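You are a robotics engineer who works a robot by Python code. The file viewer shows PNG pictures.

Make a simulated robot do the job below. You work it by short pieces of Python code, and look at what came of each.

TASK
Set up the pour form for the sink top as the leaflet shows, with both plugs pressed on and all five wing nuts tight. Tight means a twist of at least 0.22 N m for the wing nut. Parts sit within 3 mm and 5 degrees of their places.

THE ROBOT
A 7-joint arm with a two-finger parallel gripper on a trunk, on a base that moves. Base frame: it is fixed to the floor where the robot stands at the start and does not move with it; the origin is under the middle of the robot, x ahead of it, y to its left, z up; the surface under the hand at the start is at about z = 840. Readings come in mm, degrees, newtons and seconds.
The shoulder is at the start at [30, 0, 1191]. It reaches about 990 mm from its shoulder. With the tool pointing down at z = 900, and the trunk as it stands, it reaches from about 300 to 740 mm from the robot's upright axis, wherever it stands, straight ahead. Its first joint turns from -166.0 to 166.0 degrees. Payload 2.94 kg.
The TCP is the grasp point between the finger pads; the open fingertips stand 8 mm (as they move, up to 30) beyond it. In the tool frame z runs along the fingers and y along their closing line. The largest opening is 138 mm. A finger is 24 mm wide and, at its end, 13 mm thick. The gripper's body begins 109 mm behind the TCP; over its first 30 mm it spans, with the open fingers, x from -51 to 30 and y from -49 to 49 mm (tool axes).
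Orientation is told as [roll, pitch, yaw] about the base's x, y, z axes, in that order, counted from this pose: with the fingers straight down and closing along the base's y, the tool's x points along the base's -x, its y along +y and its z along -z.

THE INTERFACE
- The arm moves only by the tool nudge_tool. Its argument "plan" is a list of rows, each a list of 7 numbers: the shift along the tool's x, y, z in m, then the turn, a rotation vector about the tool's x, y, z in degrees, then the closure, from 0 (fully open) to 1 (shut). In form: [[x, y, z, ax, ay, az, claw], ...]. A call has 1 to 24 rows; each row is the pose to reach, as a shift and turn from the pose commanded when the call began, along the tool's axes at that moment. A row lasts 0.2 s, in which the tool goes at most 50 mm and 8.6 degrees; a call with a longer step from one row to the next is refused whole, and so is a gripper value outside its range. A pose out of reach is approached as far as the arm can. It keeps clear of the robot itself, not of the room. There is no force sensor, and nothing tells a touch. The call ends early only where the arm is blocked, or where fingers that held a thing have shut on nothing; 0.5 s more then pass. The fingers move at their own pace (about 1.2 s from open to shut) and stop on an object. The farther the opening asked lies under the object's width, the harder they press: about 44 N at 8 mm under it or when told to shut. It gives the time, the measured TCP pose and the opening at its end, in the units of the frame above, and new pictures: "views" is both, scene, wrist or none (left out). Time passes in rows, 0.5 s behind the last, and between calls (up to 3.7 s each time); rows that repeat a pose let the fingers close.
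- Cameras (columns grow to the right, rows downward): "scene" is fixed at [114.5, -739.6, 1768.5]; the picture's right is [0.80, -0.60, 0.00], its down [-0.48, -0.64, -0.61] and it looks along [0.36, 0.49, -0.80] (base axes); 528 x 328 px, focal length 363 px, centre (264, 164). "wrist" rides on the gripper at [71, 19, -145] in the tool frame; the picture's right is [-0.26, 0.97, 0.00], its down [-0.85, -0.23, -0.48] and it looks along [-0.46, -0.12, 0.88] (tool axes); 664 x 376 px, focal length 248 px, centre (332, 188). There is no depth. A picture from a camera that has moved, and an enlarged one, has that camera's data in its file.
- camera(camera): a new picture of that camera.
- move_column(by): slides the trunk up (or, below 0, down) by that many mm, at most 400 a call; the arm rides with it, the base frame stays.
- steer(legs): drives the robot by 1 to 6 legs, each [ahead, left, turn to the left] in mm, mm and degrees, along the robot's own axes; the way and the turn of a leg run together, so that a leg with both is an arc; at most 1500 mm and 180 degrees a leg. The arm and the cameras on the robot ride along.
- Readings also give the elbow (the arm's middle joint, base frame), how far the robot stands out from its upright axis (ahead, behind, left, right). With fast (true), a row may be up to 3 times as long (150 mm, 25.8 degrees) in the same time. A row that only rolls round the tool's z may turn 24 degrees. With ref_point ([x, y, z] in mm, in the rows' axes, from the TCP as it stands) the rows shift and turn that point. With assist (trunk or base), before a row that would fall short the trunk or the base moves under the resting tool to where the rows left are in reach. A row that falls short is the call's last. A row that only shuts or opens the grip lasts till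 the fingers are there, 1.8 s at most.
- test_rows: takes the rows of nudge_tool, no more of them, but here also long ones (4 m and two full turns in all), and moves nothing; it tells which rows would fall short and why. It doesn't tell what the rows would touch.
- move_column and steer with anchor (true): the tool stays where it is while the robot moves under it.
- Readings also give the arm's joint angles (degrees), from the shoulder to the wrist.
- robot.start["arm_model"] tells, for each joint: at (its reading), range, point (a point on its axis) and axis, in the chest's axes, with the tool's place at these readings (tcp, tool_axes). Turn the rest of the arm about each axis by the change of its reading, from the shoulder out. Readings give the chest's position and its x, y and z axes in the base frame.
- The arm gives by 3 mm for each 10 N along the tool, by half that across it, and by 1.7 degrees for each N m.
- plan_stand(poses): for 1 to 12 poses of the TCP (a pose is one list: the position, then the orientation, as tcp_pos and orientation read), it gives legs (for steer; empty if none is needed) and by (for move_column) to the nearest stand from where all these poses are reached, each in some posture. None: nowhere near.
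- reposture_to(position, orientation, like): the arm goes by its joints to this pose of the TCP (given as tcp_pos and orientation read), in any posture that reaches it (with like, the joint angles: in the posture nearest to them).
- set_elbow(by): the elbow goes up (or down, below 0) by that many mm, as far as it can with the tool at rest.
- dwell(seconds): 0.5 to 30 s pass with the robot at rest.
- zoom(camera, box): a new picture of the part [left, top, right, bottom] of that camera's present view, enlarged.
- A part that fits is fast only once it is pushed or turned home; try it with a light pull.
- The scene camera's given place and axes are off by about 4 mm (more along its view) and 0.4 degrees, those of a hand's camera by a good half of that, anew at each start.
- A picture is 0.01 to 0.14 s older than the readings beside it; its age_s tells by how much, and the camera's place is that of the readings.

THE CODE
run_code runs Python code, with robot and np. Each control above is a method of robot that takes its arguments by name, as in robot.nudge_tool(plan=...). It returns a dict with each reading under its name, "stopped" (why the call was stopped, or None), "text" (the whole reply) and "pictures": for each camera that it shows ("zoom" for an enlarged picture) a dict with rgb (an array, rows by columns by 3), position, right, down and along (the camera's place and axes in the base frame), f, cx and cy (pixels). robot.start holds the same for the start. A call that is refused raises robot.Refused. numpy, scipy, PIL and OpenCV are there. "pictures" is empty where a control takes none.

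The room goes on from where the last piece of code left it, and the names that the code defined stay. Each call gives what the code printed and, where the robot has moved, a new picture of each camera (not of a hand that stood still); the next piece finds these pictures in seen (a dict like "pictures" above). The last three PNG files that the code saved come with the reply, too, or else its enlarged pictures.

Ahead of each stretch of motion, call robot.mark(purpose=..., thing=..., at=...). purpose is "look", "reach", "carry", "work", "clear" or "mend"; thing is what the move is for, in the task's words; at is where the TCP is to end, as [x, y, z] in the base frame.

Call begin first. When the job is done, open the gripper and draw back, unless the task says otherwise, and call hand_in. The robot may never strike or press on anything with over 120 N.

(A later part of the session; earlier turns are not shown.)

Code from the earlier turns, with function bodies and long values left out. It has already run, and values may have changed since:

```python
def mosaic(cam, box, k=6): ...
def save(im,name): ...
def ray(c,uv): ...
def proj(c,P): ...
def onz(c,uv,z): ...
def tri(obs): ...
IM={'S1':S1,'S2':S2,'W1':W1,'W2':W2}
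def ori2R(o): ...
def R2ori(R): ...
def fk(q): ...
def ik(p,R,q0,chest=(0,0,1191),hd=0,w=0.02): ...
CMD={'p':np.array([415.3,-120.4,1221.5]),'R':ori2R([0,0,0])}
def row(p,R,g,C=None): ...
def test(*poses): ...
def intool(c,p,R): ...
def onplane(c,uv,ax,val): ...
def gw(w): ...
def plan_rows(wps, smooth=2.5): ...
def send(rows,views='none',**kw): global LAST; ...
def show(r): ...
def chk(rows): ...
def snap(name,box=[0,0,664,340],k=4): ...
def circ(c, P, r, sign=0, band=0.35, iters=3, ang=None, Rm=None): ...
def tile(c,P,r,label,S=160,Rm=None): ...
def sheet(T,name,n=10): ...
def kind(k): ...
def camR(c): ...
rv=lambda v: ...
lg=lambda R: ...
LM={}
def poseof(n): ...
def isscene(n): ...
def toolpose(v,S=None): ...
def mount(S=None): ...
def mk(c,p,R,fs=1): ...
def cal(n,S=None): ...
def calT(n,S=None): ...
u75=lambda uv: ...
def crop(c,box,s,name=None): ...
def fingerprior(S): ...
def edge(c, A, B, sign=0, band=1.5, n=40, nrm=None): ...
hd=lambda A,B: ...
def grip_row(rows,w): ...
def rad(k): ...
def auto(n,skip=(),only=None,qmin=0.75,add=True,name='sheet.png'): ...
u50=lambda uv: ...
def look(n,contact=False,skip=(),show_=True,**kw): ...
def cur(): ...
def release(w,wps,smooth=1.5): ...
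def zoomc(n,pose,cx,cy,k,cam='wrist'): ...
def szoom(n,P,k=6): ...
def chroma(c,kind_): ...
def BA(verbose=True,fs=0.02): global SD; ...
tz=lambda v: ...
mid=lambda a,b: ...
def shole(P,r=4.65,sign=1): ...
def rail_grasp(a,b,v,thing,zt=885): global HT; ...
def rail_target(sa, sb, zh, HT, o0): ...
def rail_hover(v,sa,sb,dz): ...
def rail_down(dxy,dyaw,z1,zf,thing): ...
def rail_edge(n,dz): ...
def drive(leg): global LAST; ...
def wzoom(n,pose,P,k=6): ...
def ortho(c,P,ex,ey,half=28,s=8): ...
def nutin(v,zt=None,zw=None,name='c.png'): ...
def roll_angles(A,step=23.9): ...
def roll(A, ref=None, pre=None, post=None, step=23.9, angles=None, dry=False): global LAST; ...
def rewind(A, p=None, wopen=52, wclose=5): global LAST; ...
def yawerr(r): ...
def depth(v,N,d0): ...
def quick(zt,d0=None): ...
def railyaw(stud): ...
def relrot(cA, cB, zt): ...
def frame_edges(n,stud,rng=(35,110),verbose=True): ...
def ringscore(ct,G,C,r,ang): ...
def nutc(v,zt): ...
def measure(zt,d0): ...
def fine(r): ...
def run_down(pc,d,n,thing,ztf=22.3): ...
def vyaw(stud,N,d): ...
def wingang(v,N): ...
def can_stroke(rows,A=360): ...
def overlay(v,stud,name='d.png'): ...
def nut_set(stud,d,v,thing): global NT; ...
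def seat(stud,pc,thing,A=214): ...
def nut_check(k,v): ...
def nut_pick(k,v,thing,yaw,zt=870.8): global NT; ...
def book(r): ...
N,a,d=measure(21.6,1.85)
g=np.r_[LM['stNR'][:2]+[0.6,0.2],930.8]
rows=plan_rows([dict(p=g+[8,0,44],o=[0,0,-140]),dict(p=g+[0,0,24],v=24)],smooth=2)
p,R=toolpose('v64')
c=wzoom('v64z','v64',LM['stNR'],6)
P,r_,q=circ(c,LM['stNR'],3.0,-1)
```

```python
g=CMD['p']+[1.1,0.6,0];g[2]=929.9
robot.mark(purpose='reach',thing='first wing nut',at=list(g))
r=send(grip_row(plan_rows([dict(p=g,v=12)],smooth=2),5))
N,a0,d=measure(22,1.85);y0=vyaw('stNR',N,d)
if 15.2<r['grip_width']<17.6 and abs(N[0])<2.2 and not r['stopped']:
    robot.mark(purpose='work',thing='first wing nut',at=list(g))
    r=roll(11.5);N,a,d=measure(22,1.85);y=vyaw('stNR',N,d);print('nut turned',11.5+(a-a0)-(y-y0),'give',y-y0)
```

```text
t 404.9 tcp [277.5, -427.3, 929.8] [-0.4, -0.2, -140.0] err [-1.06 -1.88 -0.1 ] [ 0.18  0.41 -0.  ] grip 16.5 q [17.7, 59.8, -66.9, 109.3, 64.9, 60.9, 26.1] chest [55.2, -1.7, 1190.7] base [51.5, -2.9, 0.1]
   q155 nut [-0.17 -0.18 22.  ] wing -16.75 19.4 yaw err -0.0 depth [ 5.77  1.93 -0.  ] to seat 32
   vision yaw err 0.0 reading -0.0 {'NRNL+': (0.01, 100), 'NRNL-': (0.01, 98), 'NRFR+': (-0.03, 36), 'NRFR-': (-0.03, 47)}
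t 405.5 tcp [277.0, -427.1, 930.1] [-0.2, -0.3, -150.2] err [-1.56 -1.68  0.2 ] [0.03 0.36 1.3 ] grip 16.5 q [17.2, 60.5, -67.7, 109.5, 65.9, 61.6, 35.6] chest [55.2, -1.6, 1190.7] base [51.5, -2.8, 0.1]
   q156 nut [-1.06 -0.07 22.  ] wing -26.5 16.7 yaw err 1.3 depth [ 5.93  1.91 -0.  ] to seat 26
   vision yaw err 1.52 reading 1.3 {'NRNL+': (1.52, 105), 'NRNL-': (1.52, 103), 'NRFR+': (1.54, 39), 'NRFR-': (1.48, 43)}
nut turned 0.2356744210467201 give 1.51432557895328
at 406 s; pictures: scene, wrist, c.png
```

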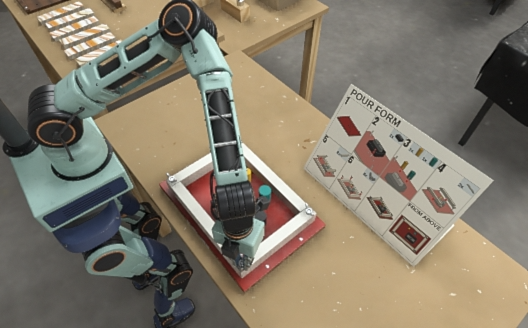

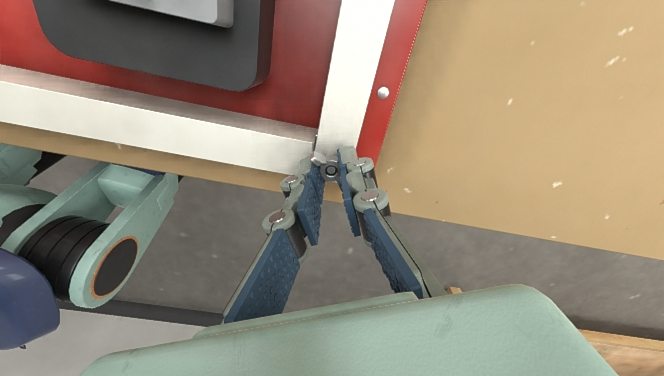

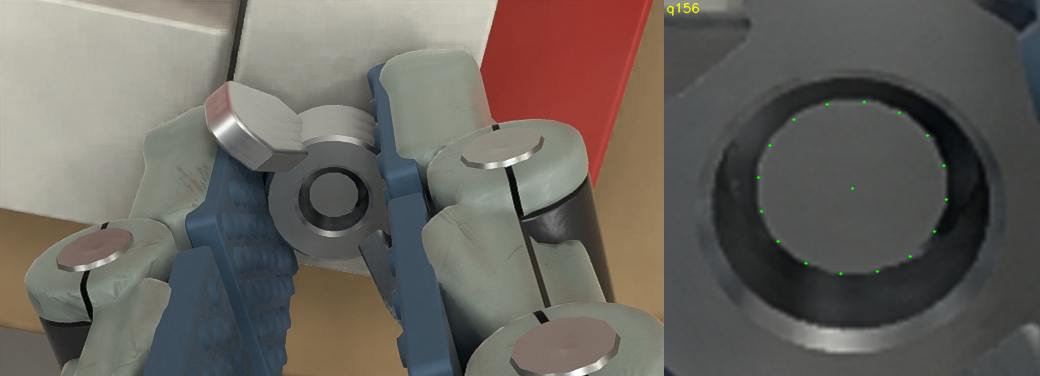

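```python
rows=release(44,[dict(dp=[0,0,60],v=35),dict(p=[400,-130,1150],o=[0,0,-100],g=0.0)],smooth=2.5)
print(chk(rows))
robot.mark(purpose='clear',thing='pour form',at=[400,-130,1150])
r=send(rows)
c=look('v65',True,show_=False)
SF=mosaic('scene',[150,125,365,305],k=5);IM['SF']=SF;save(SF,'final_scene.png')
WF=mosaic('wrist',[170,90,500,340],k=4);save(WF,'final_wrist.png')
T=[]
for k,n0 in(('stNR','GnutNR'),('stC','GnutC'),('stNL','GnutNL'),('stFL','GnutFL'),('stFR',None)):
    s=szoom('Gf'+k,LM[k]);T.append(ortho(s,LM[k]+[0,0,1.85],[1,0,0],[0,1,0],s=5));P,r_,q=circ(s,LM[k]+[0,0,1.85],4.6,1,band=.15);print(k,(P-LM[k]),round(r_,2),round(q,2))
for k,n0 in(('stNR','GnutNR'),('stC','GnutC'),('stNL','GnutNL'),('stFL','GnutFL')):T.append(ortho(cal(n0),LM[k]+[0,0,1.85],[1,0,0],[0,1,0],s=5))
sheet(T,'nuts.png',5)
for k in('teal2','yel2'):
    s=szoom('Gt',LM[k]);P,r_,q=circ(s,LM[k],rad(k),-1,band=.08);print(k,P-LM[k],round(r_,2),round(q,2))
```

```text
(14, 'every row is in reach')
t 409.2 tcp [398.9, -130.6, 1152.2] [0.2, 0.0, -100.0] err [-1.1 -0.6  2.2] [-0.03 -0.2   0.  ] grip 137.8 q [-57.7, 43.4, -109.5, 120.8, 41.2, 79.9, 33.1] chest [55.4, -1.6, 1190.6] base [51.5, -2.9, 0.1]
scr1 [1.47 0.01]; scr2 [1.32 0.02]; teal2 [ 1.17 -0.13]; yel2 [ 1.16 -0.08]; 
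rms 0.43 outliers []
M [ 0.21  1.74 -0.77  0.15  0.14  0.22] +- [0.16 0.12 0.61 0.02 0.03 0.02]
v65 [-0.73  0.28  0.11 -0.04  0.09  0.02] +- [0.34 0.36 0.46 0.06 0.07 0.07]
tool [ 398.17 -130.32 1152.31] [  0.12  -0.05 -99.98] minus cmd [-1.83 -0.32  2.31] [-0.07 -0.11  0.02]
stNR [ 0.   -0.2   1.85] 4.56 1.0
stC [-0.03 -0.36  1.85] 4.47 1.0
stNL [ 0.02 -0.41  1.85] 4.53 1.0
stFL [-0.03 -0.46  1.85] 4.56 0.96
stFR [-0.13 -0.11  1.85] 4.63 1.0
teal2 [0.47 0.15 0.  ] 15.93 0.61
yel2 [0.38 0.03 0.  ] 11.88 0.75
at 409 s; pictures: scene, wrist, final_scene.png, final_wrist.png, nuts.png
```

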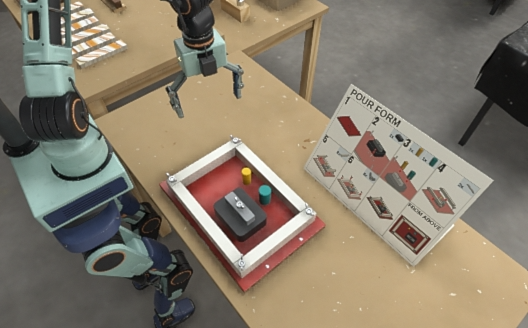

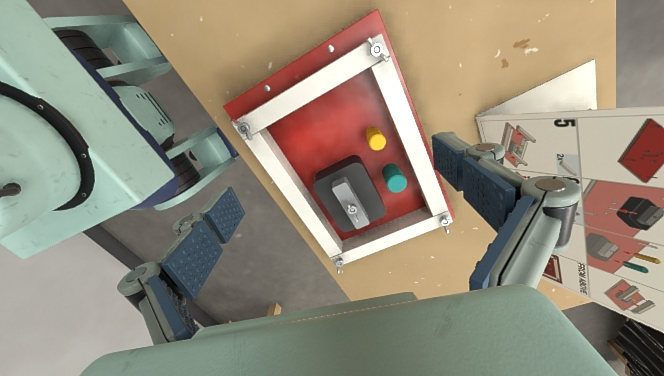

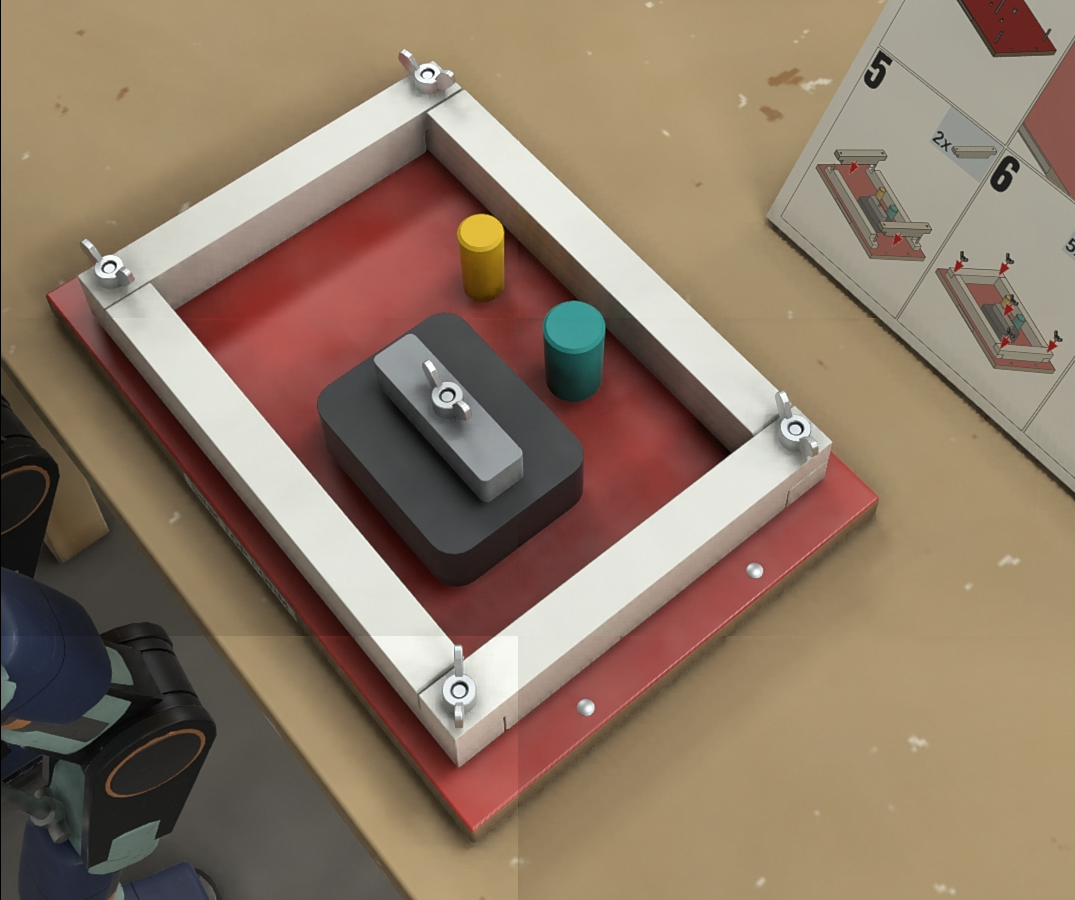

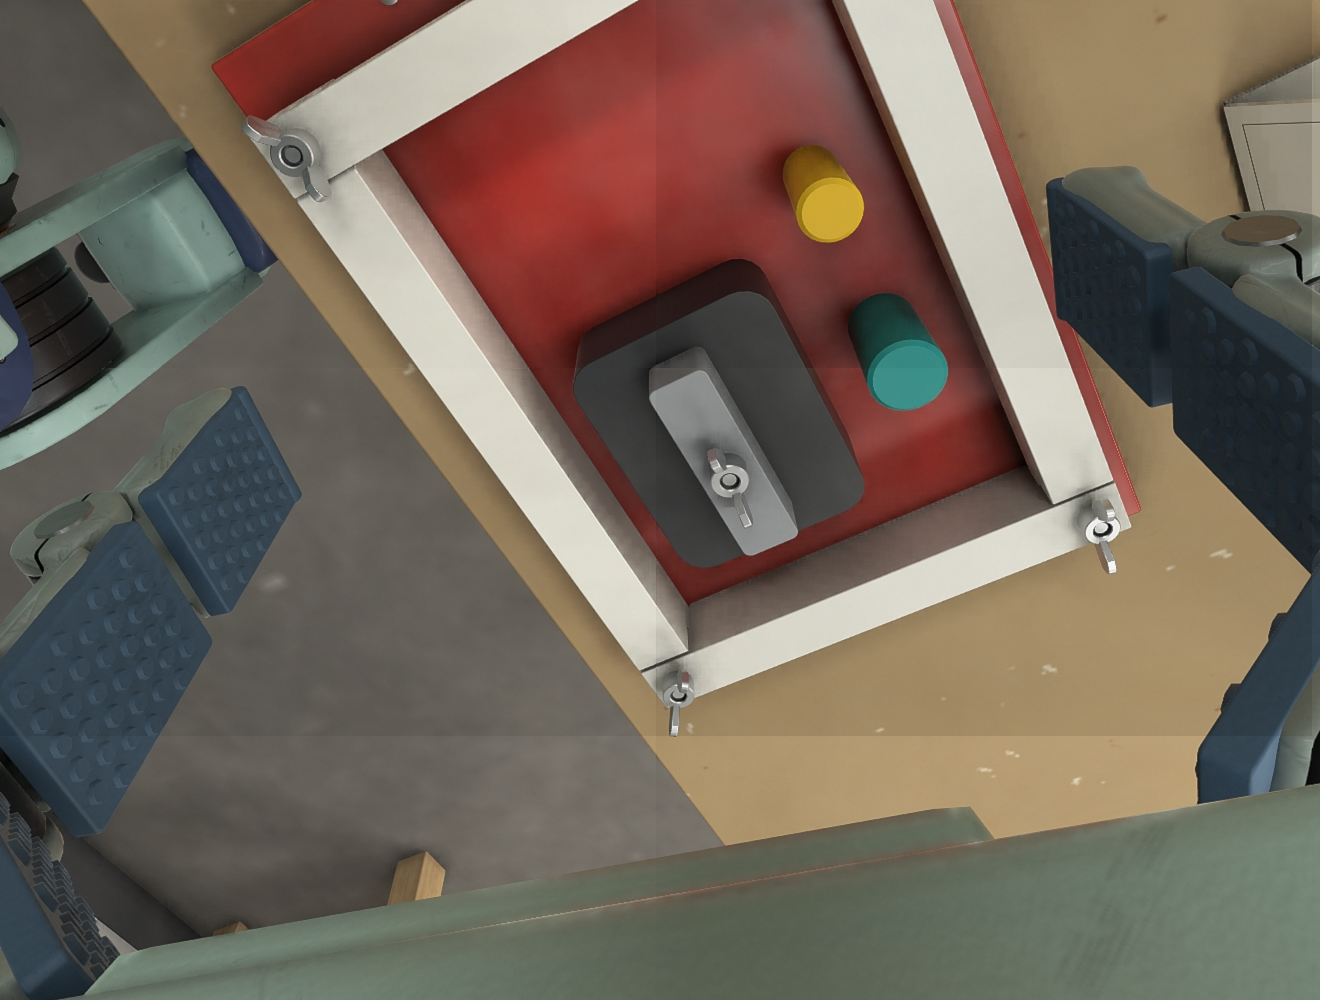

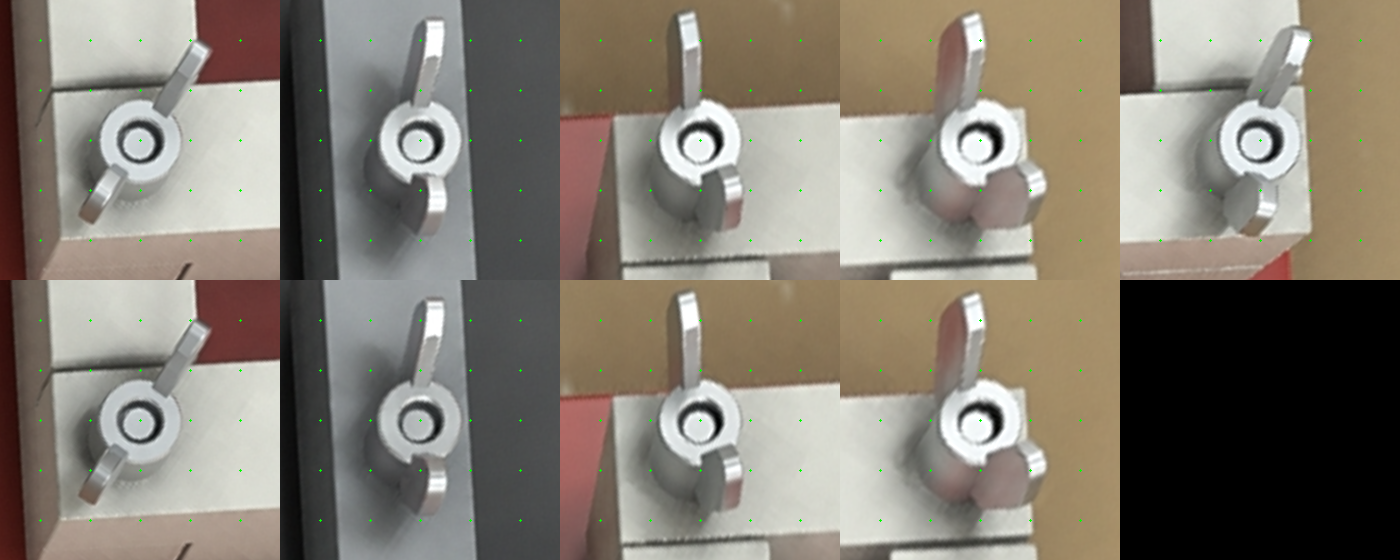

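Request:
hand_in()

```text
Handed in.
```

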